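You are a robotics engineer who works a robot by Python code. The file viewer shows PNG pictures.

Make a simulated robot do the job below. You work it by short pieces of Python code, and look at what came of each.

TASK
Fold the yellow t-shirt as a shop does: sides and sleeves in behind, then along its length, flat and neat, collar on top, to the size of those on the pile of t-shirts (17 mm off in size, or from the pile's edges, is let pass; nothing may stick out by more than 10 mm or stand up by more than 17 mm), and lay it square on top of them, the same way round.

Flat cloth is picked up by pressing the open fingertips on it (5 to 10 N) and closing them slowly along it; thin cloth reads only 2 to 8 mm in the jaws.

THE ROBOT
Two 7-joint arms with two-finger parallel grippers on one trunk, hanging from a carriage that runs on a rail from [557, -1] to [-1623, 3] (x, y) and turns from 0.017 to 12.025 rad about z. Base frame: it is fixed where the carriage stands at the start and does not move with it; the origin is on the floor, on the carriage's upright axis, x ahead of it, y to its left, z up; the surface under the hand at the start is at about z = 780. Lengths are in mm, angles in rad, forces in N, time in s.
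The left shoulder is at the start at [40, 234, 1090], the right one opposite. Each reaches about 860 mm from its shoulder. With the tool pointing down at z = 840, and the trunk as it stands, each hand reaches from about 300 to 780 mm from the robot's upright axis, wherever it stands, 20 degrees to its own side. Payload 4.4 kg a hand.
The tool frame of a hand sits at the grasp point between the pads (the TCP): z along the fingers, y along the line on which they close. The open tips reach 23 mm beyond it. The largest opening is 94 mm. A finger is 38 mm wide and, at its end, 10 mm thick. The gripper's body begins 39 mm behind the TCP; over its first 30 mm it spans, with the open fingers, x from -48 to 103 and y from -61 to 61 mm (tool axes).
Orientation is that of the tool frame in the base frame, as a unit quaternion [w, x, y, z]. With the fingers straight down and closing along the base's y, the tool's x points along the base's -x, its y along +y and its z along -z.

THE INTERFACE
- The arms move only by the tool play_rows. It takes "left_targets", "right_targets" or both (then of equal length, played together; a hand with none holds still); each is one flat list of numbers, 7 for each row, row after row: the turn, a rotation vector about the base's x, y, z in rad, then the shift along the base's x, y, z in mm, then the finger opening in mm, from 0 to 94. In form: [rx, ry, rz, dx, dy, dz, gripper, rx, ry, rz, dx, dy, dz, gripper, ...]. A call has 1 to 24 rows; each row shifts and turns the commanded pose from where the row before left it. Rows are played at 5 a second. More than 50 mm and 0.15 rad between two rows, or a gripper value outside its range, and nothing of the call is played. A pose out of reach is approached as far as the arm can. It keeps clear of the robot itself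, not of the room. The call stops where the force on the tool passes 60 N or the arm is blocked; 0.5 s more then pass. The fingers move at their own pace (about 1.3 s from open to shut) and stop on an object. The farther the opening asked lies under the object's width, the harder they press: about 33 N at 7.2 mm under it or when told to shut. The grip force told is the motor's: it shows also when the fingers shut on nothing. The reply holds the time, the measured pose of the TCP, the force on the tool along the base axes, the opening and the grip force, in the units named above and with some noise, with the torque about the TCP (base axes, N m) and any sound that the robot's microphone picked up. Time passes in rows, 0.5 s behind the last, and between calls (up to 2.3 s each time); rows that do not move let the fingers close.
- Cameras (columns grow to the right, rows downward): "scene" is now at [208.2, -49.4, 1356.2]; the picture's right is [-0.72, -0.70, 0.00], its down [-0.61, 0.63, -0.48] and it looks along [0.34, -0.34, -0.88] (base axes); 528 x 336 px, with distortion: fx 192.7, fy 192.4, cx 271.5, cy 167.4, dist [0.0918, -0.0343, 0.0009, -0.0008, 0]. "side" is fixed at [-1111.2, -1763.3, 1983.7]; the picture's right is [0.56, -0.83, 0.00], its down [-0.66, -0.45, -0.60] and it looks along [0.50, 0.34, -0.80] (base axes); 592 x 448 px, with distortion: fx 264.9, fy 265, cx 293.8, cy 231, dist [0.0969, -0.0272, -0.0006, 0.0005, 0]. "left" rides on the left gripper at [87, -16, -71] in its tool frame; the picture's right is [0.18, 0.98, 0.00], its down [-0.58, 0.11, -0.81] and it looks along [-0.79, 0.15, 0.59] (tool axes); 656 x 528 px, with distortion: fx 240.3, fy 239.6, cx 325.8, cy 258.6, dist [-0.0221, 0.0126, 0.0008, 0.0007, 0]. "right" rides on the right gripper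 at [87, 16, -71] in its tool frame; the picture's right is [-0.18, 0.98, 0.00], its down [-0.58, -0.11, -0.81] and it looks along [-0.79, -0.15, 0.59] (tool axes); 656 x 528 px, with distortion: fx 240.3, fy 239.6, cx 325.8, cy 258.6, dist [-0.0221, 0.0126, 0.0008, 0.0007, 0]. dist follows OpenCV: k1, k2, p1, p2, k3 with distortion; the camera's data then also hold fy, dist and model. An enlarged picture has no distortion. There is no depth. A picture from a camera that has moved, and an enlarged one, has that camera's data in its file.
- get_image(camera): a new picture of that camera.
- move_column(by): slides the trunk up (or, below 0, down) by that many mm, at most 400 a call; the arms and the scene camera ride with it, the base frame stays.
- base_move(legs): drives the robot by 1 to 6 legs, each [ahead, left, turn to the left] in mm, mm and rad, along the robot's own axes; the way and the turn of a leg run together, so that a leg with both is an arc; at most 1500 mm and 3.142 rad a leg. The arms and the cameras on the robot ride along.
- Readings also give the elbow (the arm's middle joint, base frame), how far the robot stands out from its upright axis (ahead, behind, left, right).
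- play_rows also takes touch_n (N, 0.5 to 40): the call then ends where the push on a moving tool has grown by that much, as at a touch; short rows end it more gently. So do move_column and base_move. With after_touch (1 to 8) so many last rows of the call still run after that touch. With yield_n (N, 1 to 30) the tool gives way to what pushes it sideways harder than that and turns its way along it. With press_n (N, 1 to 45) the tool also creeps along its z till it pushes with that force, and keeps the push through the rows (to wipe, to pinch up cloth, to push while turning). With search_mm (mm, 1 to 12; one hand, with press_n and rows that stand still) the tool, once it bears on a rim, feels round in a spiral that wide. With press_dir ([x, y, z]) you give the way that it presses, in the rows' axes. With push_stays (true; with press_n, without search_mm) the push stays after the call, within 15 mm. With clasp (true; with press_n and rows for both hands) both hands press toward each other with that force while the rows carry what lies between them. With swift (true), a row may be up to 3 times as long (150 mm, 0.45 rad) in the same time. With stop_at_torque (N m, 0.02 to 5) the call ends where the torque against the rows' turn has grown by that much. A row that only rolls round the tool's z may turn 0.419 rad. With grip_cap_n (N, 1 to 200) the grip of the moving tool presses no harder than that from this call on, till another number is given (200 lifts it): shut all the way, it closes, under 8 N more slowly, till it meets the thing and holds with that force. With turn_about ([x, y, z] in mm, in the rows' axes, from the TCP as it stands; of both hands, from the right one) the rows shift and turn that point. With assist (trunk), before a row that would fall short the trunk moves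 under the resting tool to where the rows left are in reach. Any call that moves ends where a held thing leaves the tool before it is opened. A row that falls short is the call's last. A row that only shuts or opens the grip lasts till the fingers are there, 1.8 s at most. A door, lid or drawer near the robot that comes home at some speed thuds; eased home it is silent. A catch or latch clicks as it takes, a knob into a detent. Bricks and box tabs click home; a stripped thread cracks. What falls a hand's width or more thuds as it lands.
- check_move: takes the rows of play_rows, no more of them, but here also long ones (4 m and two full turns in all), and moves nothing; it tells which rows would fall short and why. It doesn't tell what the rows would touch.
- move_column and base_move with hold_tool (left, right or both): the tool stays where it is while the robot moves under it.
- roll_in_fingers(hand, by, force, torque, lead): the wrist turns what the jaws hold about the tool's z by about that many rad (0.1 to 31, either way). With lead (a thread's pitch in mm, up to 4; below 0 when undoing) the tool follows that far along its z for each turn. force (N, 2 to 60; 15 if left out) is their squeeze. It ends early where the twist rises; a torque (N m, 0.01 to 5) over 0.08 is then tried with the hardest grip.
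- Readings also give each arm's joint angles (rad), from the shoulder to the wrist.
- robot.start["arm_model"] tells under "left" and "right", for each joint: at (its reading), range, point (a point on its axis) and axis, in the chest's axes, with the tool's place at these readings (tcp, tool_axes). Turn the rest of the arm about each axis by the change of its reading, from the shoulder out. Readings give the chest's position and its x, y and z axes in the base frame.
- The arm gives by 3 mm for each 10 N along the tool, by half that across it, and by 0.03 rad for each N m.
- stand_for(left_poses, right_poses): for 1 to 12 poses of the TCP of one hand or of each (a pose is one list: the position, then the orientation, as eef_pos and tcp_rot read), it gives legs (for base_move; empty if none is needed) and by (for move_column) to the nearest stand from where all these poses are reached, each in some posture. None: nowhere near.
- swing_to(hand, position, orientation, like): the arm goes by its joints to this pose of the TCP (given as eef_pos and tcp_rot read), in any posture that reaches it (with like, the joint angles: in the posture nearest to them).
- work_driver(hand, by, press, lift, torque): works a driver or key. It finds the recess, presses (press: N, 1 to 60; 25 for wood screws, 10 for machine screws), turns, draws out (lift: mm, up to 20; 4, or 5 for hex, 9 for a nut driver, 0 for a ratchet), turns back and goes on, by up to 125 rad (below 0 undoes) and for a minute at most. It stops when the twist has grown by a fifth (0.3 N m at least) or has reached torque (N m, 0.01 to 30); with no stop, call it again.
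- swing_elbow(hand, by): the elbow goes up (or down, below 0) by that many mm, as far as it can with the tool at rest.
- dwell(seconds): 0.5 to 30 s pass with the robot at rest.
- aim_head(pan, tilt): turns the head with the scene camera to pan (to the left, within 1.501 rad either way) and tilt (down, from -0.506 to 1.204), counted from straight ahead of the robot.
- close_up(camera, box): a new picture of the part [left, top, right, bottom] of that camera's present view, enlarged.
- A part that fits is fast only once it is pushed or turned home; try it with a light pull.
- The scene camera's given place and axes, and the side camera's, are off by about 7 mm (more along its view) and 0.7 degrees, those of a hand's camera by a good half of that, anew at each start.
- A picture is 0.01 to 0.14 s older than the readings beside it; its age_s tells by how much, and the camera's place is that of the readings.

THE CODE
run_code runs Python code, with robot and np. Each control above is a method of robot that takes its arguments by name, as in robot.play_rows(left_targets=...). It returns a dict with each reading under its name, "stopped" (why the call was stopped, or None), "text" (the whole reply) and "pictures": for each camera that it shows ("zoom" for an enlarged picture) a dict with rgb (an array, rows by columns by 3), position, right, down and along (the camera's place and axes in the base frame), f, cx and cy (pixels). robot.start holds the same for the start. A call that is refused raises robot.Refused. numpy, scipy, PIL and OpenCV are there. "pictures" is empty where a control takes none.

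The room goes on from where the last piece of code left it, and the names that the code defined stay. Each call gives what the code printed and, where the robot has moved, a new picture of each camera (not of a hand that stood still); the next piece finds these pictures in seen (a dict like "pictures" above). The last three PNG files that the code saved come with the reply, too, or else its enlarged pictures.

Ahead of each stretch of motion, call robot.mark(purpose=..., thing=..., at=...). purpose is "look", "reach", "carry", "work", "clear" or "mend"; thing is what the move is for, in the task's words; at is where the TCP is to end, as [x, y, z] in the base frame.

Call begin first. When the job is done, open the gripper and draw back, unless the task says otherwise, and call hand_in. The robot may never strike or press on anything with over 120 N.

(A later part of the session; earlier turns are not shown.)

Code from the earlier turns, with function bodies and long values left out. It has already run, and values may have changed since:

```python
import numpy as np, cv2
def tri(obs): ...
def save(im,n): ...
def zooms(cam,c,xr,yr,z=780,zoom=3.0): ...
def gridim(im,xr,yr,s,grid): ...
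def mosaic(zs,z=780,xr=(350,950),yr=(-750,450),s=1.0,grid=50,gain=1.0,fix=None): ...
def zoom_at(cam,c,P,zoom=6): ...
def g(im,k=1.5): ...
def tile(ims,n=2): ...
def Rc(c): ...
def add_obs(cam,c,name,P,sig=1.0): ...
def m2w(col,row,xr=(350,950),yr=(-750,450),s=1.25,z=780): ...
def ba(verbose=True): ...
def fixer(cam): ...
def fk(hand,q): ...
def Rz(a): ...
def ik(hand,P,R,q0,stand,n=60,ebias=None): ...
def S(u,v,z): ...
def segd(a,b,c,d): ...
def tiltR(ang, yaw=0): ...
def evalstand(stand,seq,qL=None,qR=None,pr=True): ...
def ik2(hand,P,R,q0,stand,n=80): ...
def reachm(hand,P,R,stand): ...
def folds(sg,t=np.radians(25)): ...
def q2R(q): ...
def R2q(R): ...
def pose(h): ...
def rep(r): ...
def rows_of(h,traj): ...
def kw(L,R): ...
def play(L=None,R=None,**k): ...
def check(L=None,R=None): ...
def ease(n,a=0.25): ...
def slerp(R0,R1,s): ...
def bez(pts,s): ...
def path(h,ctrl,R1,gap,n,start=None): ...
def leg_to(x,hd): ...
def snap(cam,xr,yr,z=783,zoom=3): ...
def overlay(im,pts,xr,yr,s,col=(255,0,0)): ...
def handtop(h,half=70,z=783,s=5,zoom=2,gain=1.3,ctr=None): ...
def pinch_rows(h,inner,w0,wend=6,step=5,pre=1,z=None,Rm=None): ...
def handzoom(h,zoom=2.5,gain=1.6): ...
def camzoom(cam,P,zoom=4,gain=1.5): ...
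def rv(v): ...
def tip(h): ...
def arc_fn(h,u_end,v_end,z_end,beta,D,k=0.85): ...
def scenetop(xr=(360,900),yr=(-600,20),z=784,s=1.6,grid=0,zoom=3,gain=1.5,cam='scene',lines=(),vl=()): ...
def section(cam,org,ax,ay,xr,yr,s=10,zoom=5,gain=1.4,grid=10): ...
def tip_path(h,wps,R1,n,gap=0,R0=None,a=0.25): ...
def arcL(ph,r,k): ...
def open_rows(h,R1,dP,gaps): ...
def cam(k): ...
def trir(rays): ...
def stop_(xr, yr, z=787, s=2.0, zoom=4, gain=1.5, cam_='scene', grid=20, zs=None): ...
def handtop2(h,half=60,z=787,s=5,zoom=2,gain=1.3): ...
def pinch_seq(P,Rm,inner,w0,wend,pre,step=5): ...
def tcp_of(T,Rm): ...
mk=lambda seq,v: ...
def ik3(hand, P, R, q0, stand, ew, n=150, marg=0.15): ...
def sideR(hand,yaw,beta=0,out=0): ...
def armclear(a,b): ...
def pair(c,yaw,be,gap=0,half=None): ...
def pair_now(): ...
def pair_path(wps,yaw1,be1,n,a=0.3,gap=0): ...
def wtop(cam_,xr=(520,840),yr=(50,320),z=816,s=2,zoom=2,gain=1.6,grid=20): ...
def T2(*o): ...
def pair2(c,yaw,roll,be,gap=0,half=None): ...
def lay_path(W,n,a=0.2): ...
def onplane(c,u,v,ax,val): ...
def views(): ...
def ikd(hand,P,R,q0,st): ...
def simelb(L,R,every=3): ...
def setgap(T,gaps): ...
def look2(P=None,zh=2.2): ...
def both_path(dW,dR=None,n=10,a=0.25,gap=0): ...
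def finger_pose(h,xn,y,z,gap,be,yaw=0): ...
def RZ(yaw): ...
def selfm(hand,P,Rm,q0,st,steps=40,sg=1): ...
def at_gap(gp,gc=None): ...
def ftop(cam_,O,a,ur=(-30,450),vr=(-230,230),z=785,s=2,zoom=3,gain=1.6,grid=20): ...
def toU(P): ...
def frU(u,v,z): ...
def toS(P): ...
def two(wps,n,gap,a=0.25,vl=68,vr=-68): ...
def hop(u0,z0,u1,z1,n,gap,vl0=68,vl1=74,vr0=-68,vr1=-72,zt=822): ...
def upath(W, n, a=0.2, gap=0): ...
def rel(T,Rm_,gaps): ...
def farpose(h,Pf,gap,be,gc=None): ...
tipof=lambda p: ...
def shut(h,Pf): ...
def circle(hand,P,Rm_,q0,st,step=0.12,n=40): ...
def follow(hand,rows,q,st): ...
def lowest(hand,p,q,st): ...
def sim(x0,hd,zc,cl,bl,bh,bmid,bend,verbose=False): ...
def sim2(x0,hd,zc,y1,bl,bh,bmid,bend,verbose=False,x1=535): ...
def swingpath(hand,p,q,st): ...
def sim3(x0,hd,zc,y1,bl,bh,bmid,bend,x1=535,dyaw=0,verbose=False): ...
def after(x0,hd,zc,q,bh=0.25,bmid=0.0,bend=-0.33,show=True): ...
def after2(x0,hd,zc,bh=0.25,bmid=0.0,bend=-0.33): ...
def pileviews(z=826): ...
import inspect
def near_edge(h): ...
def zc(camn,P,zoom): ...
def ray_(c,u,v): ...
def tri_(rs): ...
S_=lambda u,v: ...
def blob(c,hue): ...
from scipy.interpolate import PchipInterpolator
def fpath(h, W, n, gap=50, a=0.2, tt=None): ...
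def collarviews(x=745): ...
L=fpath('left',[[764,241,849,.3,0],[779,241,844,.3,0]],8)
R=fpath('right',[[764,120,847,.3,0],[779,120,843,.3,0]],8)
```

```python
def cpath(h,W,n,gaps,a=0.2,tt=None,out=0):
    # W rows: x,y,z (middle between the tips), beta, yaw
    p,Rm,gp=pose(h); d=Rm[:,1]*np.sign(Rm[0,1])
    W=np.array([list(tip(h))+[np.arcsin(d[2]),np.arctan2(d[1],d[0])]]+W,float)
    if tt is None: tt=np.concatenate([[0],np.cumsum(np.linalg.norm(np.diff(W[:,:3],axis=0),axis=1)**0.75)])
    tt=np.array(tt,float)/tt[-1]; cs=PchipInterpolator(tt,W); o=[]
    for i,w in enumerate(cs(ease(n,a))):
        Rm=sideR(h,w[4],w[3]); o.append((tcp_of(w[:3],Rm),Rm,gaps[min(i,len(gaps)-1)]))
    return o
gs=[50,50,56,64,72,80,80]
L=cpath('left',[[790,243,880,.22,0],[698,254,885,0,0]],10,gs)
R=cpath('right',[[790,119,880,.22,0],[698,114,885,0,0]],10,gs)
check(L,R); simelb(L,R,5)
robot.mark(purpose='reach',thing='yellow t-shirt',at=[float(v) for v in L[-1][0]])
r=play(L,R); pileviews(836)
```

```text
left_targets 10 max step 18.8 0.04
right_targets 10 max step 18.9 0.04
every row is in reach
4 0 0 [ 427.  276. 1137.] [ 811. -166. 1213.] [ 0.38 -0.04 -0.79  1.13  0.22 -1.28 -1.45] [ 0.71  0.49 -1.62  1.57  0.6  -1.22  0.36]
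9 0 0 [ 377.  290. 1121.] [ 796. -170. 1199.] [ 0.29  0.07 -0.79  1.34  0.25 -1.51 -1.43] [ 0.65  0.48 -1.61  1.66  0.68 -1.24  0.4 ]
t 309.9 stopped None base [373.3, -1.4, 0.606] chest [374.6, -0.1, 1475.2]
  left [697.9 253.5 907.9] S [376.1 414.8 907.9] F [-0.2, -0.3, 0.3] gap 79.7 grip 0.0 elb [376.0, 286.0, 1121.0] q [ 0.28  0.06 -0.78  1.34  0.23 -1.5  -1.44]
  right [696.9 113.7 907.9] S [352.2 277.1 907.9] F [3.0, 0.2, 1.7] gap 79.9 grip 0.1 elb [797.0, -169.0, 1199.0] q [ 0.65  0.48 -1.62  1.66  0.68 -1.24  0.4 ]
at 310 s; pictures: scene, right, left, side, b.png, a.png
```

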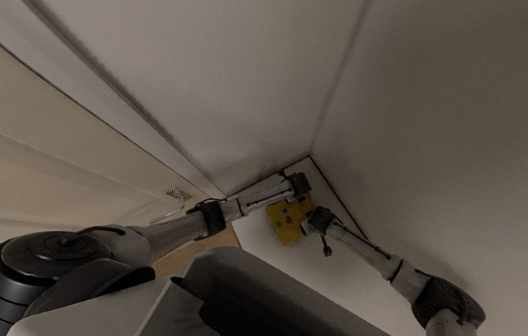

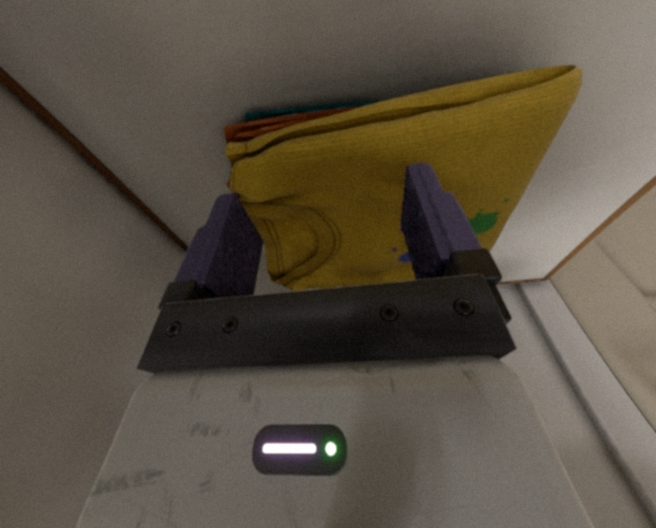

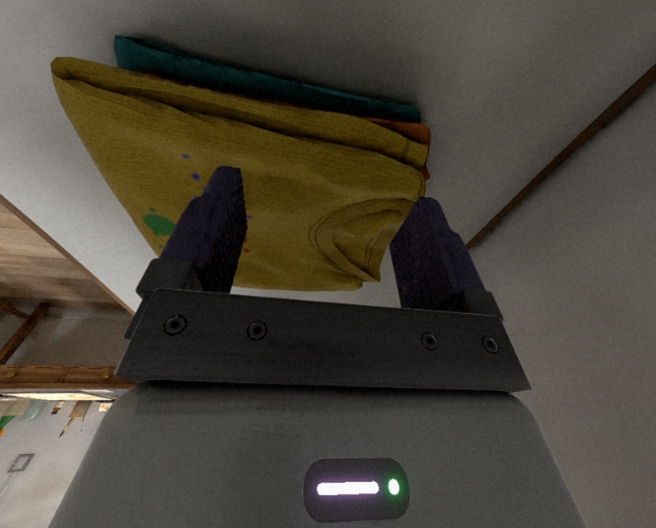

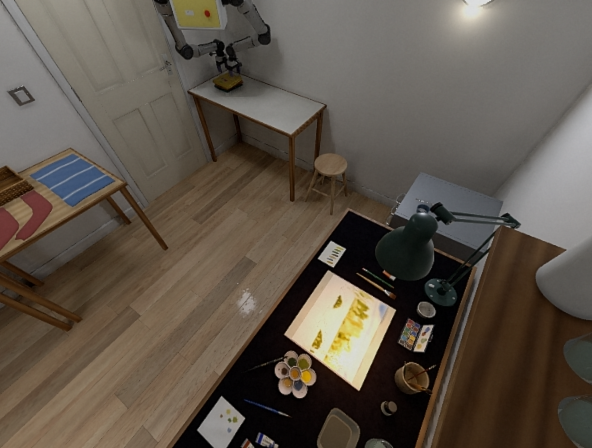

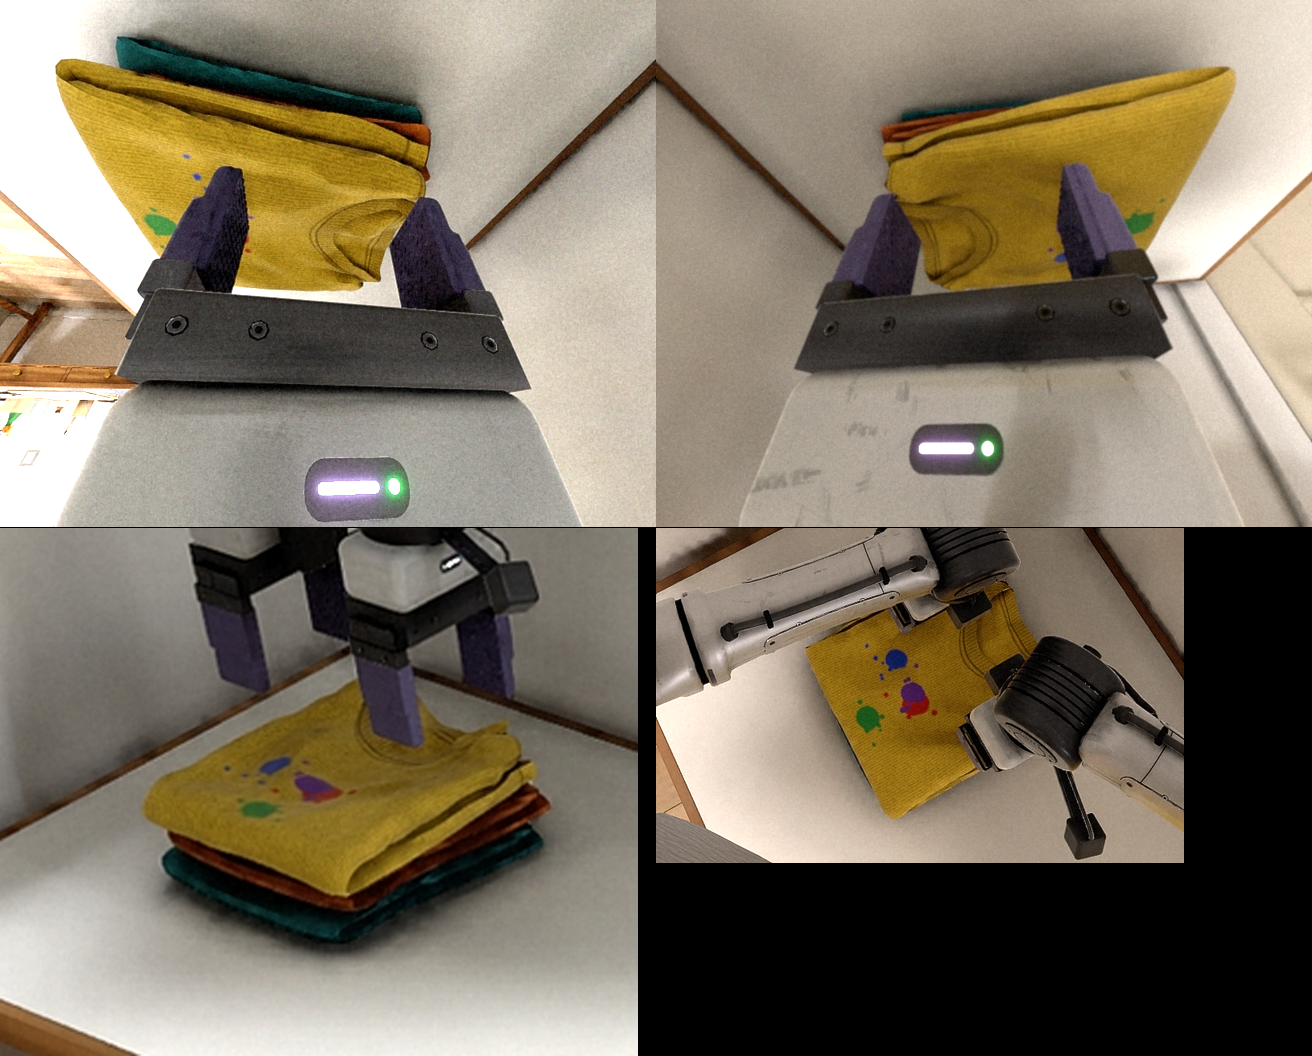

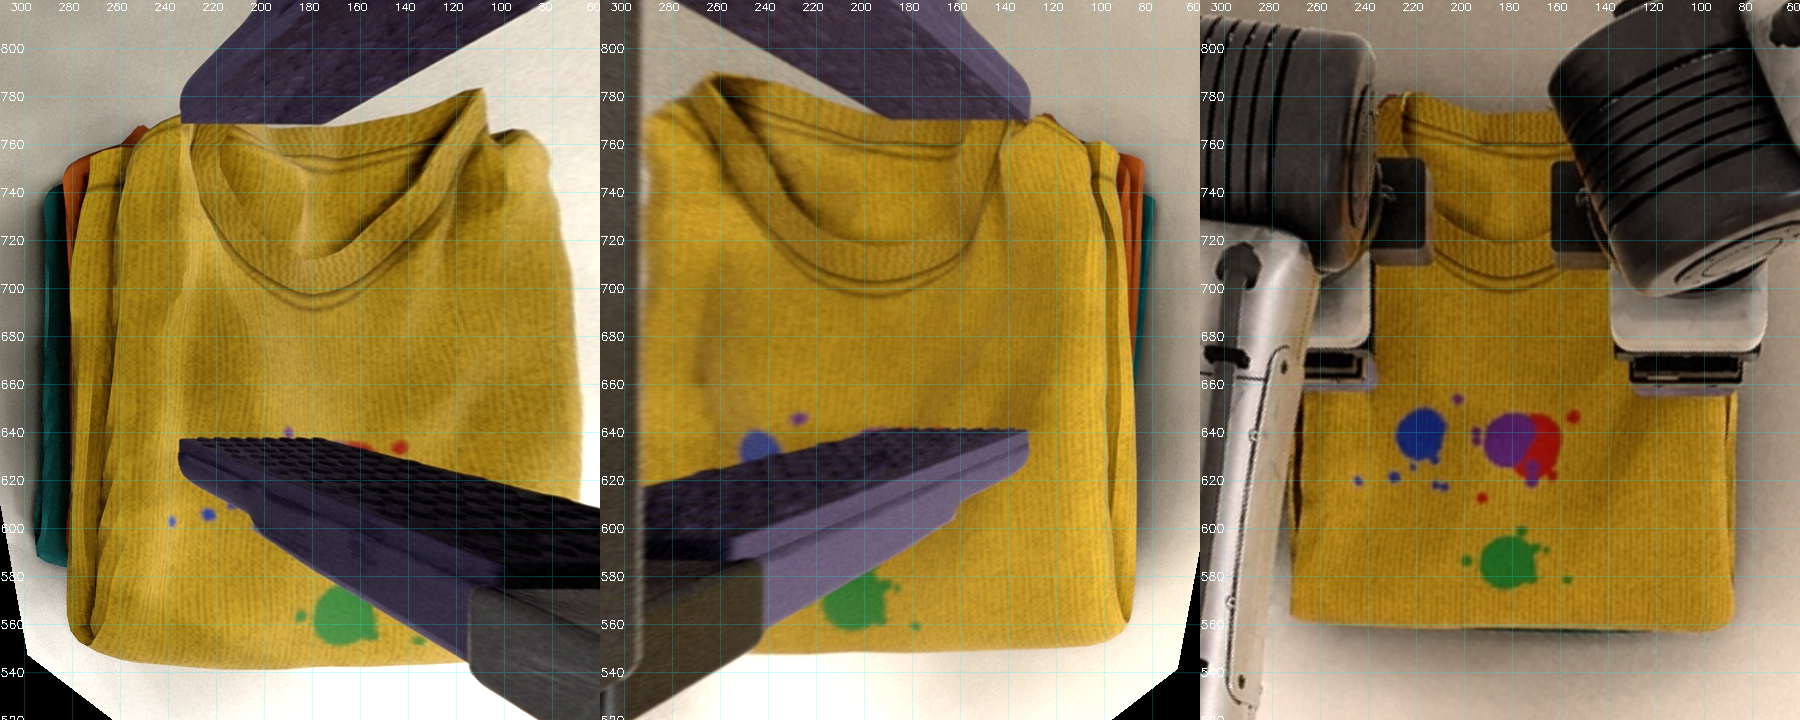

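```python
from scipy import ndimage as ndi
def hmap(xr=(545,795),yr=(80,290),zs=np.arange(815,866,1.0),s=2.0,zoom=3,name='h.png'):
    Z={cn:[snap(cn,xr,yr,838,zoom)[1] for _ in range(2)] for cn in('left','right')}
    cost=[];ims={}
    def hp(im):
        a=np.log(im.astype(np.float32)[...,:2].sum(-1)+8); return ndi.gaussian_filter(a,0.9)-ndi.gaussian_filter(a,4)
    for z in zs:
        I={cn:np.mean([mosaic(q,z=z,xr=xr,yr=yr,s=s,grid=0,gain=2,fix=fixer(cn)) for q in Z[cn]],0) for cn in Z}
        ims[z]=I; cost.append((hp(I['left']),hp(I['right'])))
    return zs,cost,ims
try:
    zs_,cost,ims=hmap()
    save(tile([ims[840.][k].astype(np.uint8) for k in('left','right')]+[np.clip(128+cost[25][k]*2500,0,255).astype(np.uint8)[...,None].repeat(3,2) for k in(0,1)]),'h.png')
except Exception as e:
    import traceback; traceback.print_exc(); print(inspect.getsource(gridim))
```

```text
at 310 s; pictures: h.png
```

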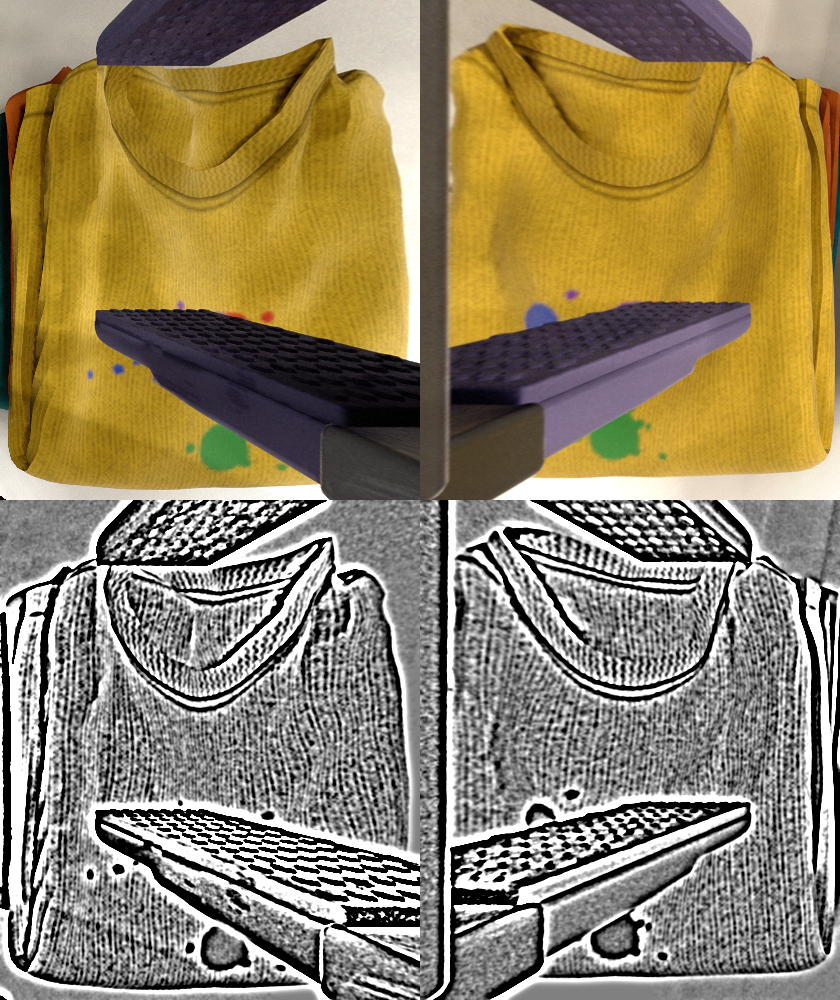

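```python
def hmap(xr=(545,795),yr=(80,290),zs=np.arange(818,862,0.5),s=2.0,zoom=3,dxs=range(-2,10),name='h.png',sig=7):
    Z={cn:[snap(cn,xr,yr,838,zoom)[1] for _ in range(3)] for cn in('left','right')}
    # average repeated shots
    for cn in Z:
        A=[]
        for k,c in enumerate(Z[cn][0]):
            c=dict(c); c['rgb']=np.mean([q[k]['rgb'] for q in Z[cn]],0).astype(np.float32); A.append(c)
        Z[cn]=A
    def hp(im):
        a=np.log(im.astype(np.float32)[...,:2].sum(-1)+8); a=cv2.GaussianBlur(a,(0,0),1.1)-cv2.GaussianBlur(a,(0,0),4)
        return a/np.sqrt(cv2.GaussianBlur(a*a,(0,0),4)+1e-6)
    V=[]
    for z in zs:
        a,b=[mosaic(Z[cn],z=z,xr=xr,yr=yr,s=s,grid=0,gain=2,fix=fixer(cn)) for cn in('left','right')]
        if abs(z-840)<.1: base=a
        a,b=hp(a),hp(b)
        V.append([cv2.GaussianBlur(a*np.roll(b,d,0),(0,0),sig)[::4,::4] for d in dxs])
    V=np.array(V); return V,zs,base,list(dxs)
def showh(V,zs,base,dxs,name='h.png',thr=0.3,xr=(545,795),yr=(80,290)):
    W=V.max(1); W=np.array([ndi.gaussian_filter(w,1) for w in W]); H=zs[W.argmax(0)]; C=W.max(0)
    col=cv2.applyColorMap(np.clip((H-822)/34*255,0,255).astype(np.uint8),cv2.COLORMAP_JET)[...,::-1].copy(); col[C<thr]=60
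    col=cv2.resize(col,None,fx=8,fy=8,interpolation=cv2.INTER_NEAREST); bs=cv2.resize(base,(col.shape[1],col.shape[0]))
    o=(0.6*col+0.4*bs).astype(np.uint8)
    for i in range(4,H.shape[0],8):
        for j in range(4,H.shape[1],7):
            if C[i,j]>thr: cv2.putText(o,'%d'%(H[i,j]-800),(j*8-8,i*8+5),0,0.5,(0,0,0),2)
    save(gridim(o,xr,yr,4,20),name); return H,C
V,zs_,base,dxs=hmap(); H,C=showh(V,zs_,base,dxs,thr=0.36)
print(np.percentile(C,[10,50,90]))
```

```text
[0.21063609 0.31104836 0.54203743]
at 310 s; pictures: h.png
```

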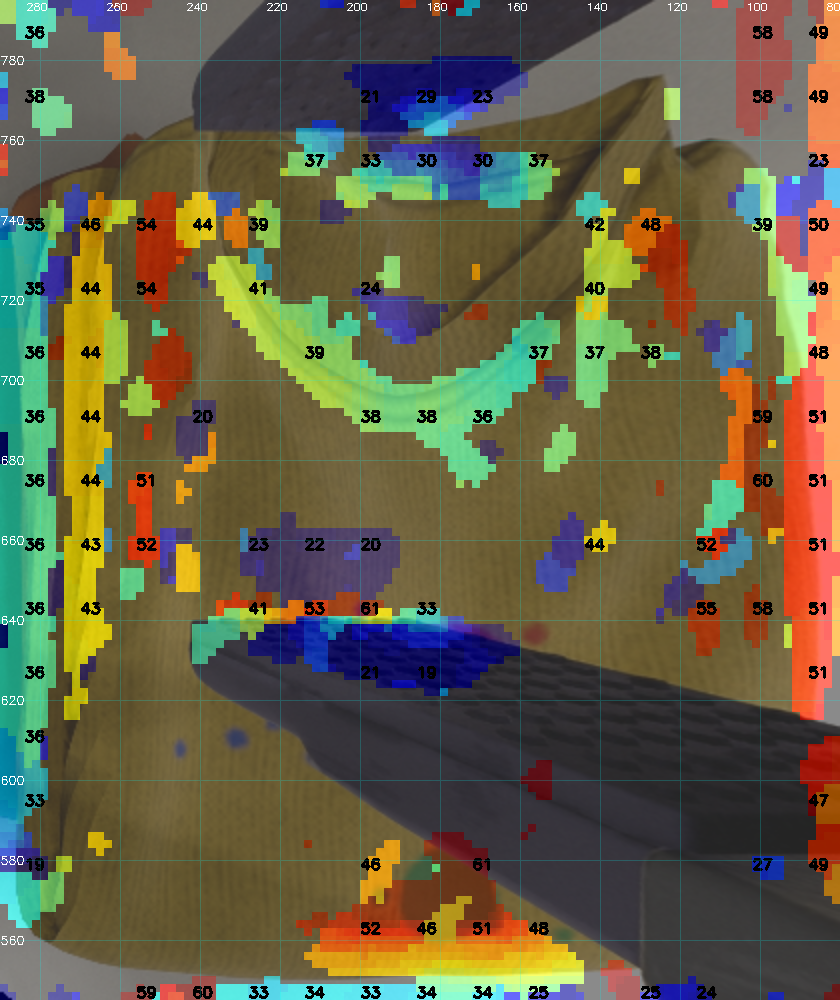

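```python
L=cpath('left',[[697,254,831,0,0]],7,[80],a=0.35); R=cpath('right',[[697,114,831,0,0]],7,[80],a=0.35)
L+=L[-1:]*2; R+=R[-1:]*2
robot.mark(purpose='work',thing='side folds of the yellow t-shirt',at=[float(v) for v in L[-1][0]])
r=play(L,R); pileviews(832)
```

```text
t 311.9 stopped None base [373.3, -1.4, 0.606] chest [374.7, 0.0, 1474.8]
  left [698.3 254.3 854.8] S [376.6 415.5 854.8] F [-0.5, -1.2, 2.7] gap 79.7 grip 0.1 elb [390.0, 278.0, 1123.0] q [ 0.3   0.02 -0.79  1.12  0.23 -1.33 -1.48]
  right [698.  114.7 855.8] S [353.4 277.9 855.8] F [-0.3, -1.2, 7.3] gap 79.9 grip 0.0 elb [778.0, -156.0, 1183.0] q [ 0.61  0.42 -1.64  1.48  0.66 -1.11  0.35]
at 312 s; pictures: scene, right, left, side, b.png, a.png
```

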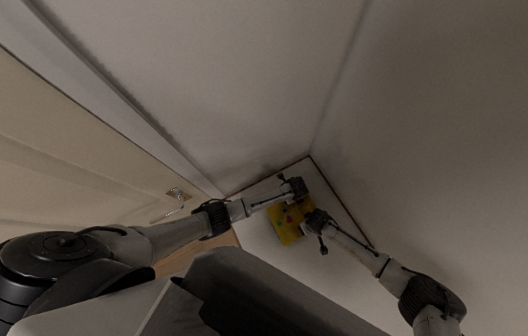

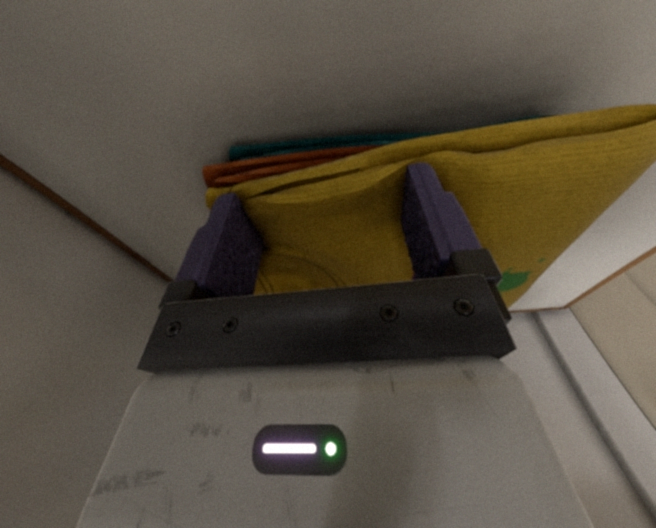

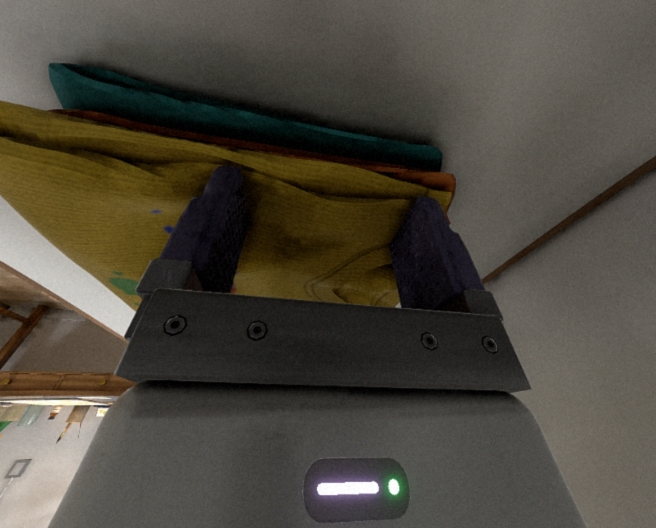

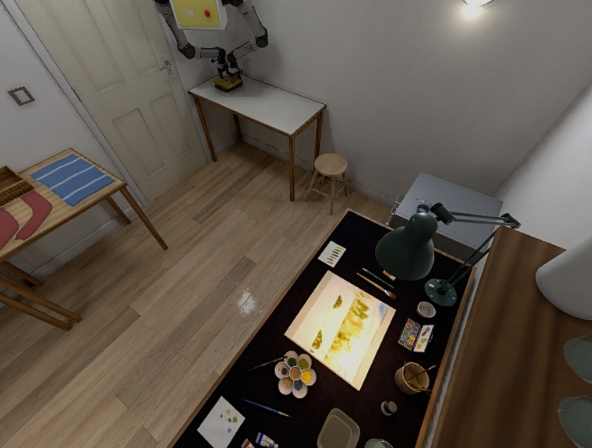

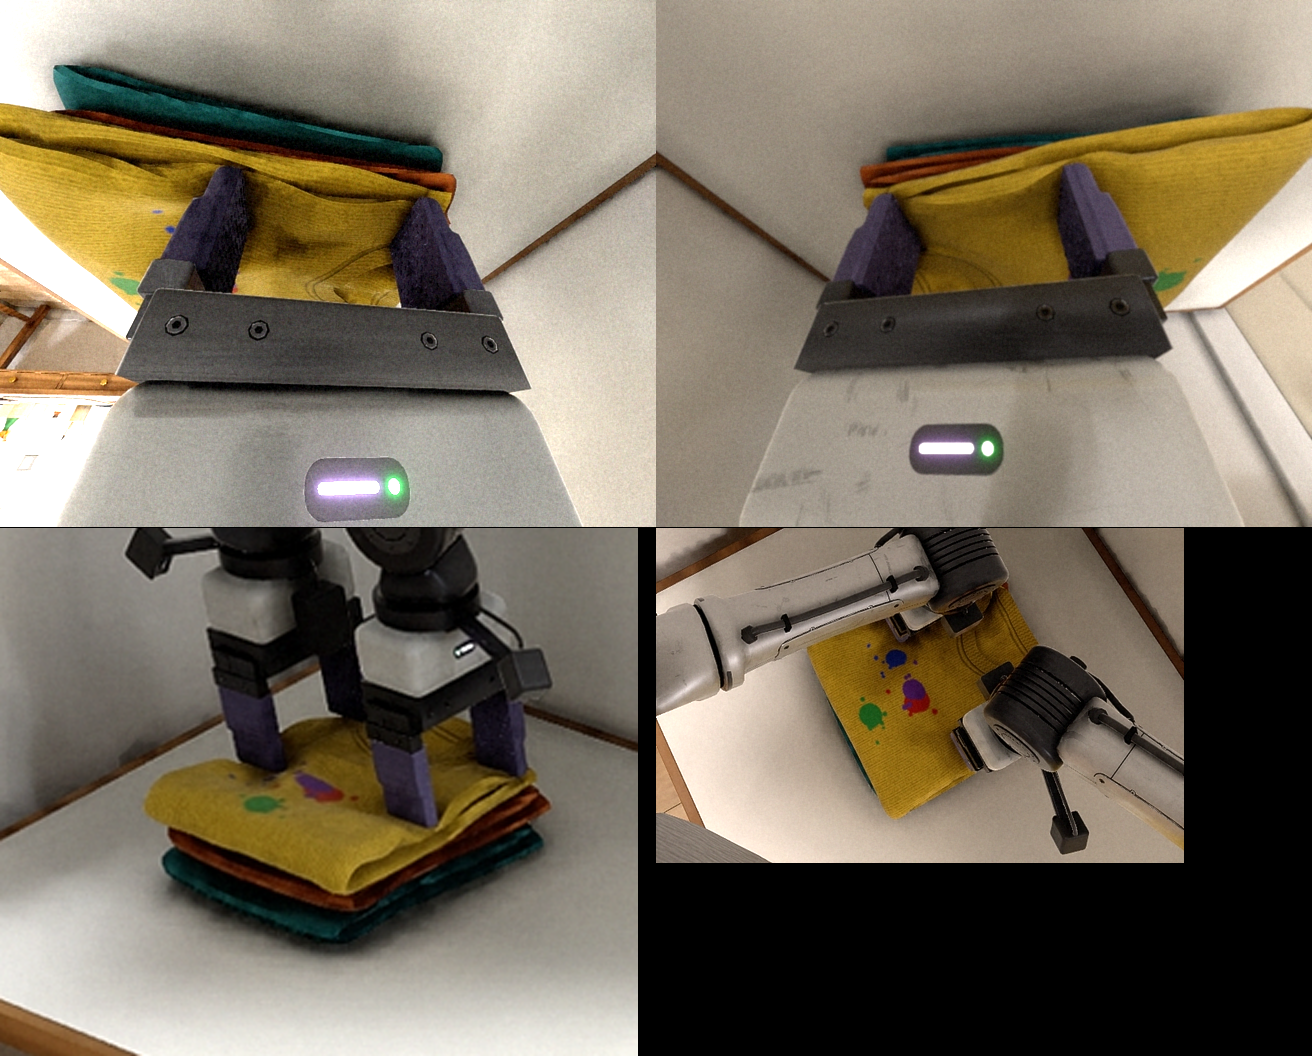

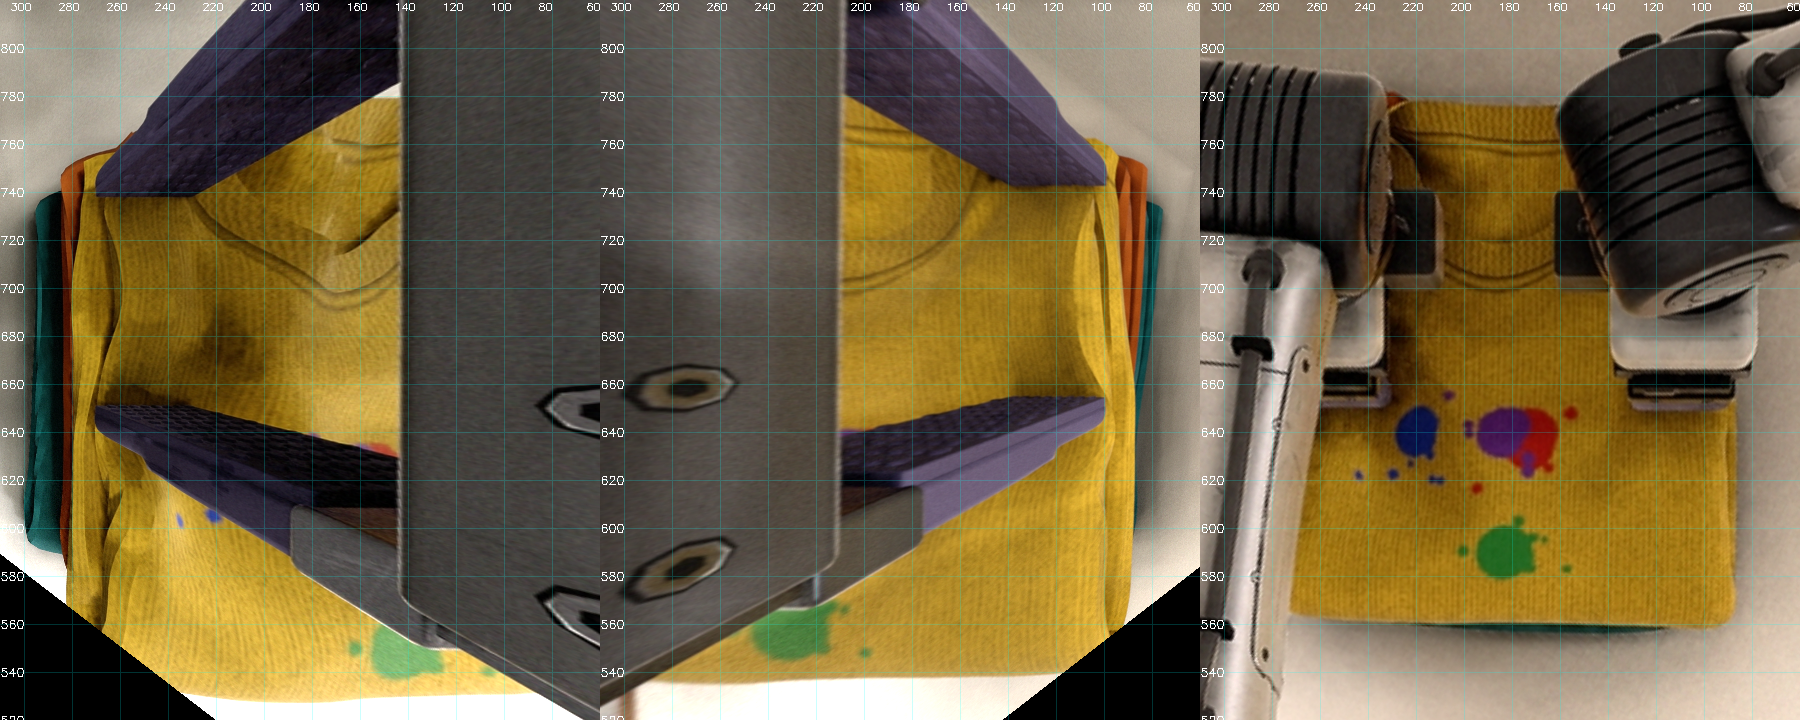

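```python
def hop(h,P,ztop,n=10,gap=80,be=0,pre=[],hold=2,yaw=0):
    t=tip(h); P=np.array(P,float)
    W=pre+[[t[0],t[1],ztop-8,be,yaw],[(t[0]+P[0])/2,(t[1]+P[1])/2,ztop,be,yaw],[P[0],P[1],ztop-8,be,yaw],[*P,be,yaw]]
    T=cpath(h,W,n,[gap],a=0.2,tt=np.arange(len(W)+1)); return T+T[-1:]*hold
L0=cpath('left',[[698,254,829,0,0]],2,[80]); R0=cpath('right',[[698,114.5,831,0,0]],2,[80])
L=hop('left',[652,254,830],868,12); R=hop('right',[652,113,831],868,12)
L=L0+L; R=R0+R
check(L,R); simelb(L,R,4)
robot.mark(purpose='work',thing='side folds of the yellow t-shirt',at=[float(v) for v in L[-1][0]])
r=play(L,R); pileviews(832)
```

```text
left_targets 16 max step 11.6 0.003
right_targets 16 max step 11.5 0.003
every row is in reach
3 0 0 [ 385.  281. 1122.] [ 783. -160. 1188.] [ 0.29  0.03 -0.79  1.19  0.23 -1.38 -1.46] [ 0.63  0.44 -1.64  1.53  0.67 -1.15  0.37]
7 0 0 [ 356.  289. 1115.] [ 784. -163. 1188.] [ 0.24  0.1  -0.78  1.37  0.23 -1.47 -1.44] [ 0.62  0.44 -1.64  1.63  0.63 -1.22  0.44]
11 0 0 [ 337.  288. 1111.] [ 767. -157. 1175.] [ 0.19  0.12 -0.79  1.36  0.22 -1.41 -1.44] [ 0.58  0.4  -1.66  1.58  0.59 -1.19  0.46]
15 0 0 [ 341.  285. 1112.] [ 761. -154. 1171.] [ 0.2   0.11 -0.79  1.3   0.22 -1.36 -1.45] [ 0.57  0.39 -1.67  1.53  0.58 -1.16  0.45]
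t 315.1 stopped None base [373.3, -1.4, 0.606] chest [374.6, 0.0, 1475.1]
  left [651.5 254.1 854.1] S [330.4 423.  854.1] F [-1.4, 0.8, 6.5] gap 79.7 grip 0.0 elb [341.0, 287.0, 1112.0] q [ 0.2   0.11 -0.8   1.3   0.23 -1.37 -1.45]
  right [651.5 113.3 854.3] S [307.3 284.1 854.3] F [-1.2, -0.4, 9.3] gap 79.9 grip 0.0 elb [761.0, -155.0, 1171.0] q [ 0.56  0.39 -1.66  1.53  0.58 -1.15  0.45]
at 315 s; pictures: scene, right, left, side, b.png, a.png
```

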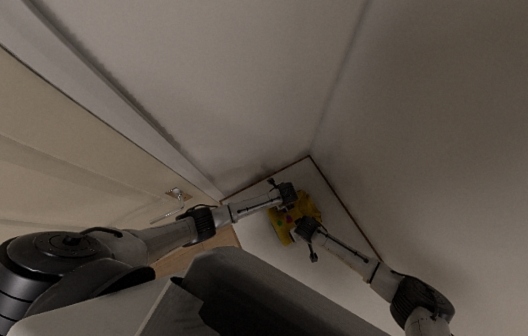

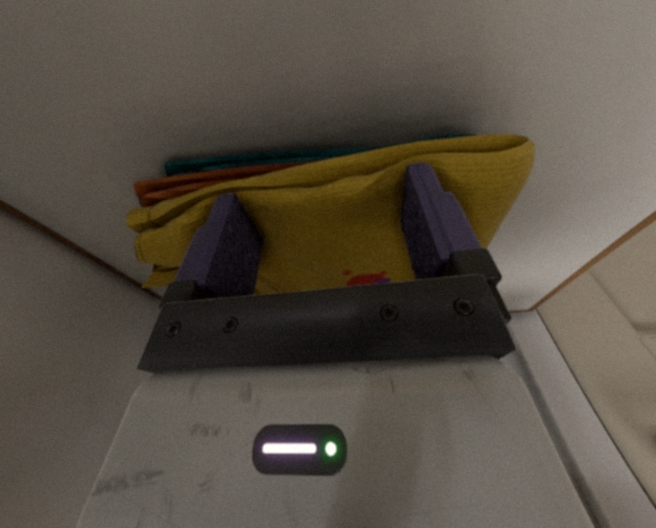

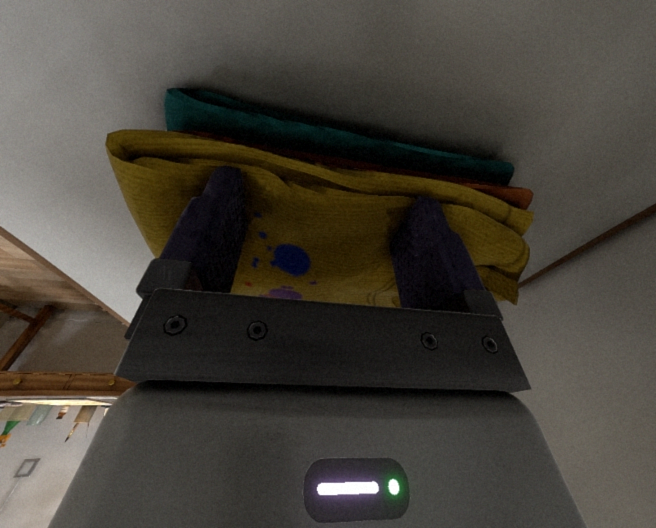

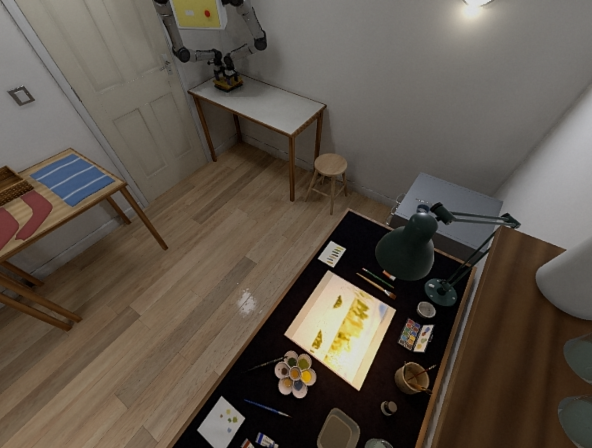

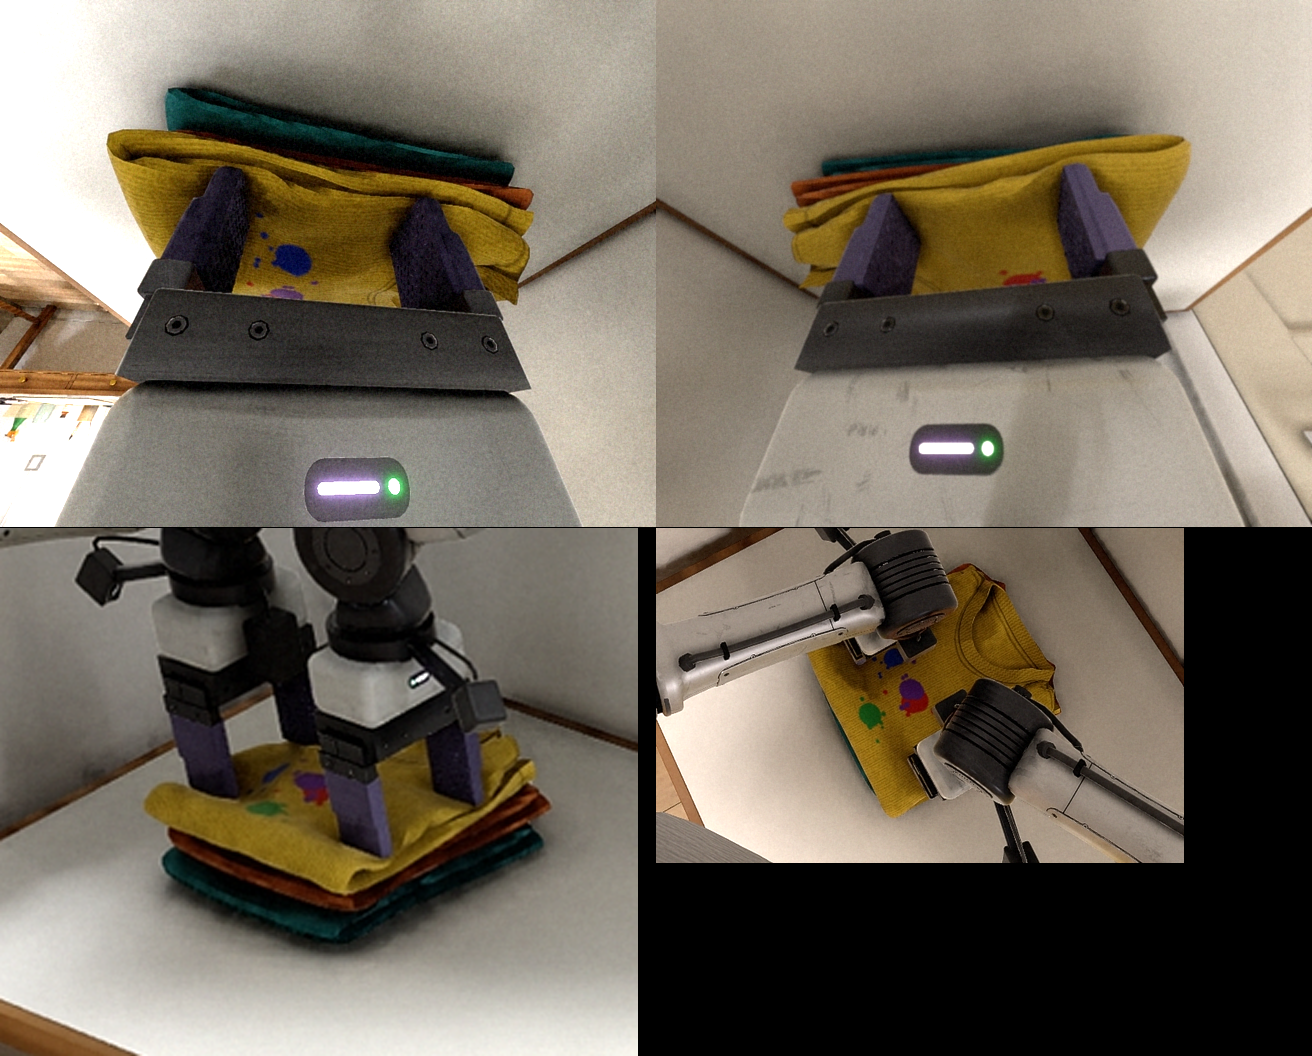

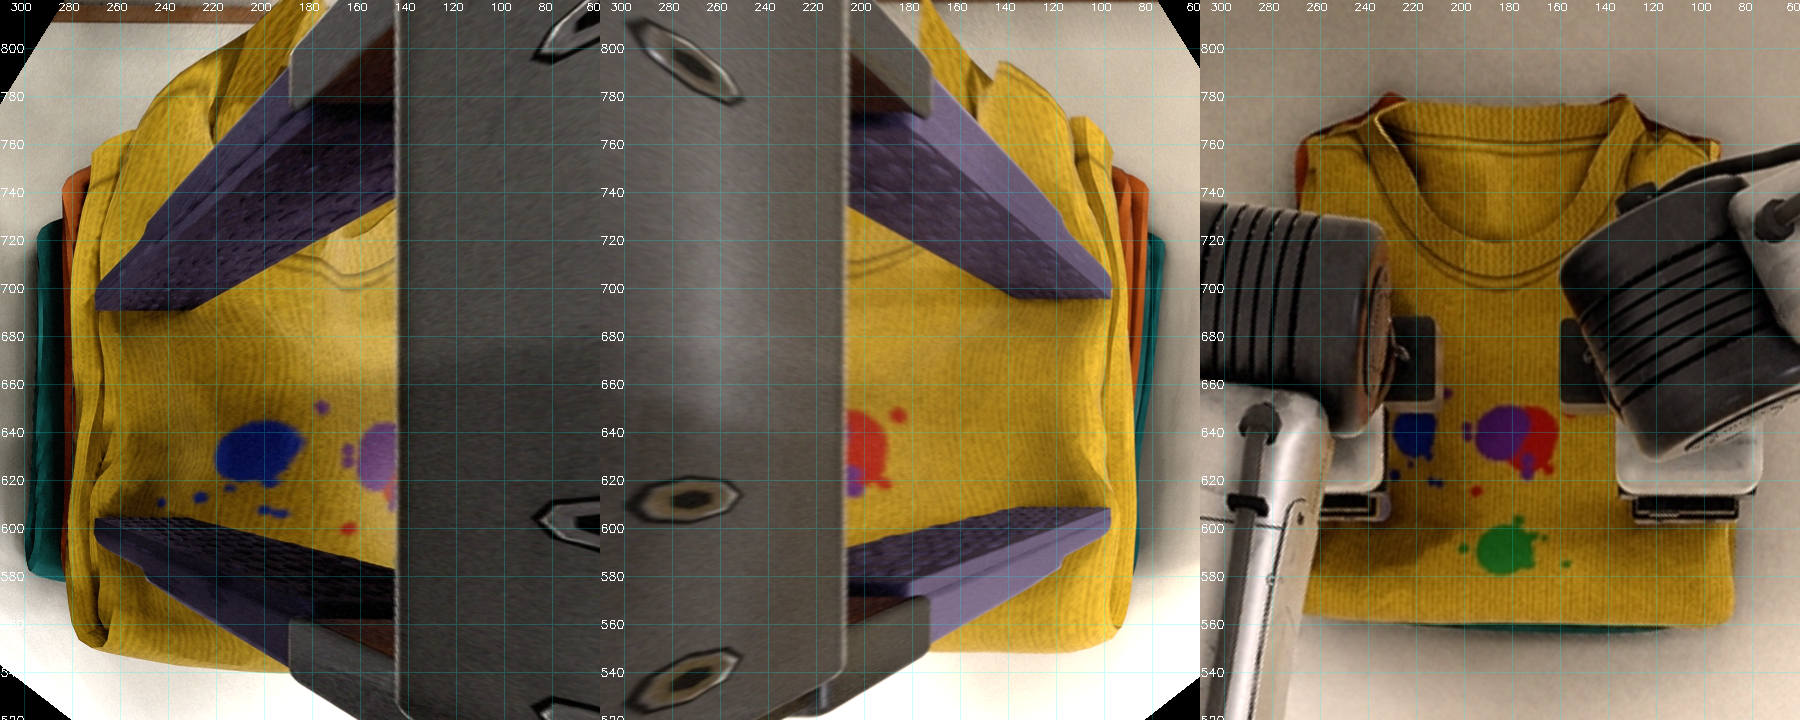

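```python
L=hop('left',[620,252,830],872,12); R=hop('right',[620,114,831],872,12)
check(L,R); simelb(L,R,4)
robot.mark(purpose='work',thing='cross fold of the yellow t-shirt',at=[float(v) for v in L[-1][0]])
r=play(L,R); pileviews(832)
```

```text
left_targets 14 max step 12.8 0.002
right_targets 14 max step 12.4 0.006
every row is in reach
3 0 0 [ 331.  293. 1112.] [ 774. -161. 1180.] [ 0.19  0.14 -0.79  1.44  0.24 -1.48 -1.42] [ 0.59  0.42 -1.65  1.65  0.59 -1.24  0.48]
7 0 0 [ 302.  296. 1109.] [ 761. -156. 1171.] [ 0.13  0.19 -0.79  1.53  0.23 -1.49 -1.41] [ 0.57  0.39 -1.67  1.68  0.55 -1.28  0.53]
11 0 0 [ 309.  290. 1108.] [ 747. -149. 1162.] [ 0.13  0.17 -0.8   1.4   0.22 -1.37 -1.43] [ 0.53  0.35 -1.68  1.55  0.54 -1.19  0.51]
13 0 0 [ 309.  290. 1108.] [ 747. -149. 1162.] [ 0.13  0.17 -0.8   1.4   0.22 -1.37 -1.43] [ 0.53  0.35 -1.68  1.55  0.54 -1.19  0.51]
t 318.0 stopped None base [373.3, -1.4, 0.606] chest [374.6, 0.0, 1475.3]
  left [620.3 252.1 853.8] S [299.3 426.2 853.8] F [-3.9, -0.3, 8.7] gap 79.7 grip 0.0 elb [308.0, 288.0, 1108.0] q [ 0.13  0.17 -0.79  1.4   0.21 -1.37 -1.43]
  right [620.7 113.6 854.7] S [277.  289.5 854.7] F [0.2, -1.1, 10.0] gap 79.9 grip 0.2 elb [749.0, -149.0, 1162.0] q [ 0.54  0.36 -1.68  1.55  0.53 -1.2   0.51]
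at 319 s; pictures: scene, right, left, side, b.png, a.png
```

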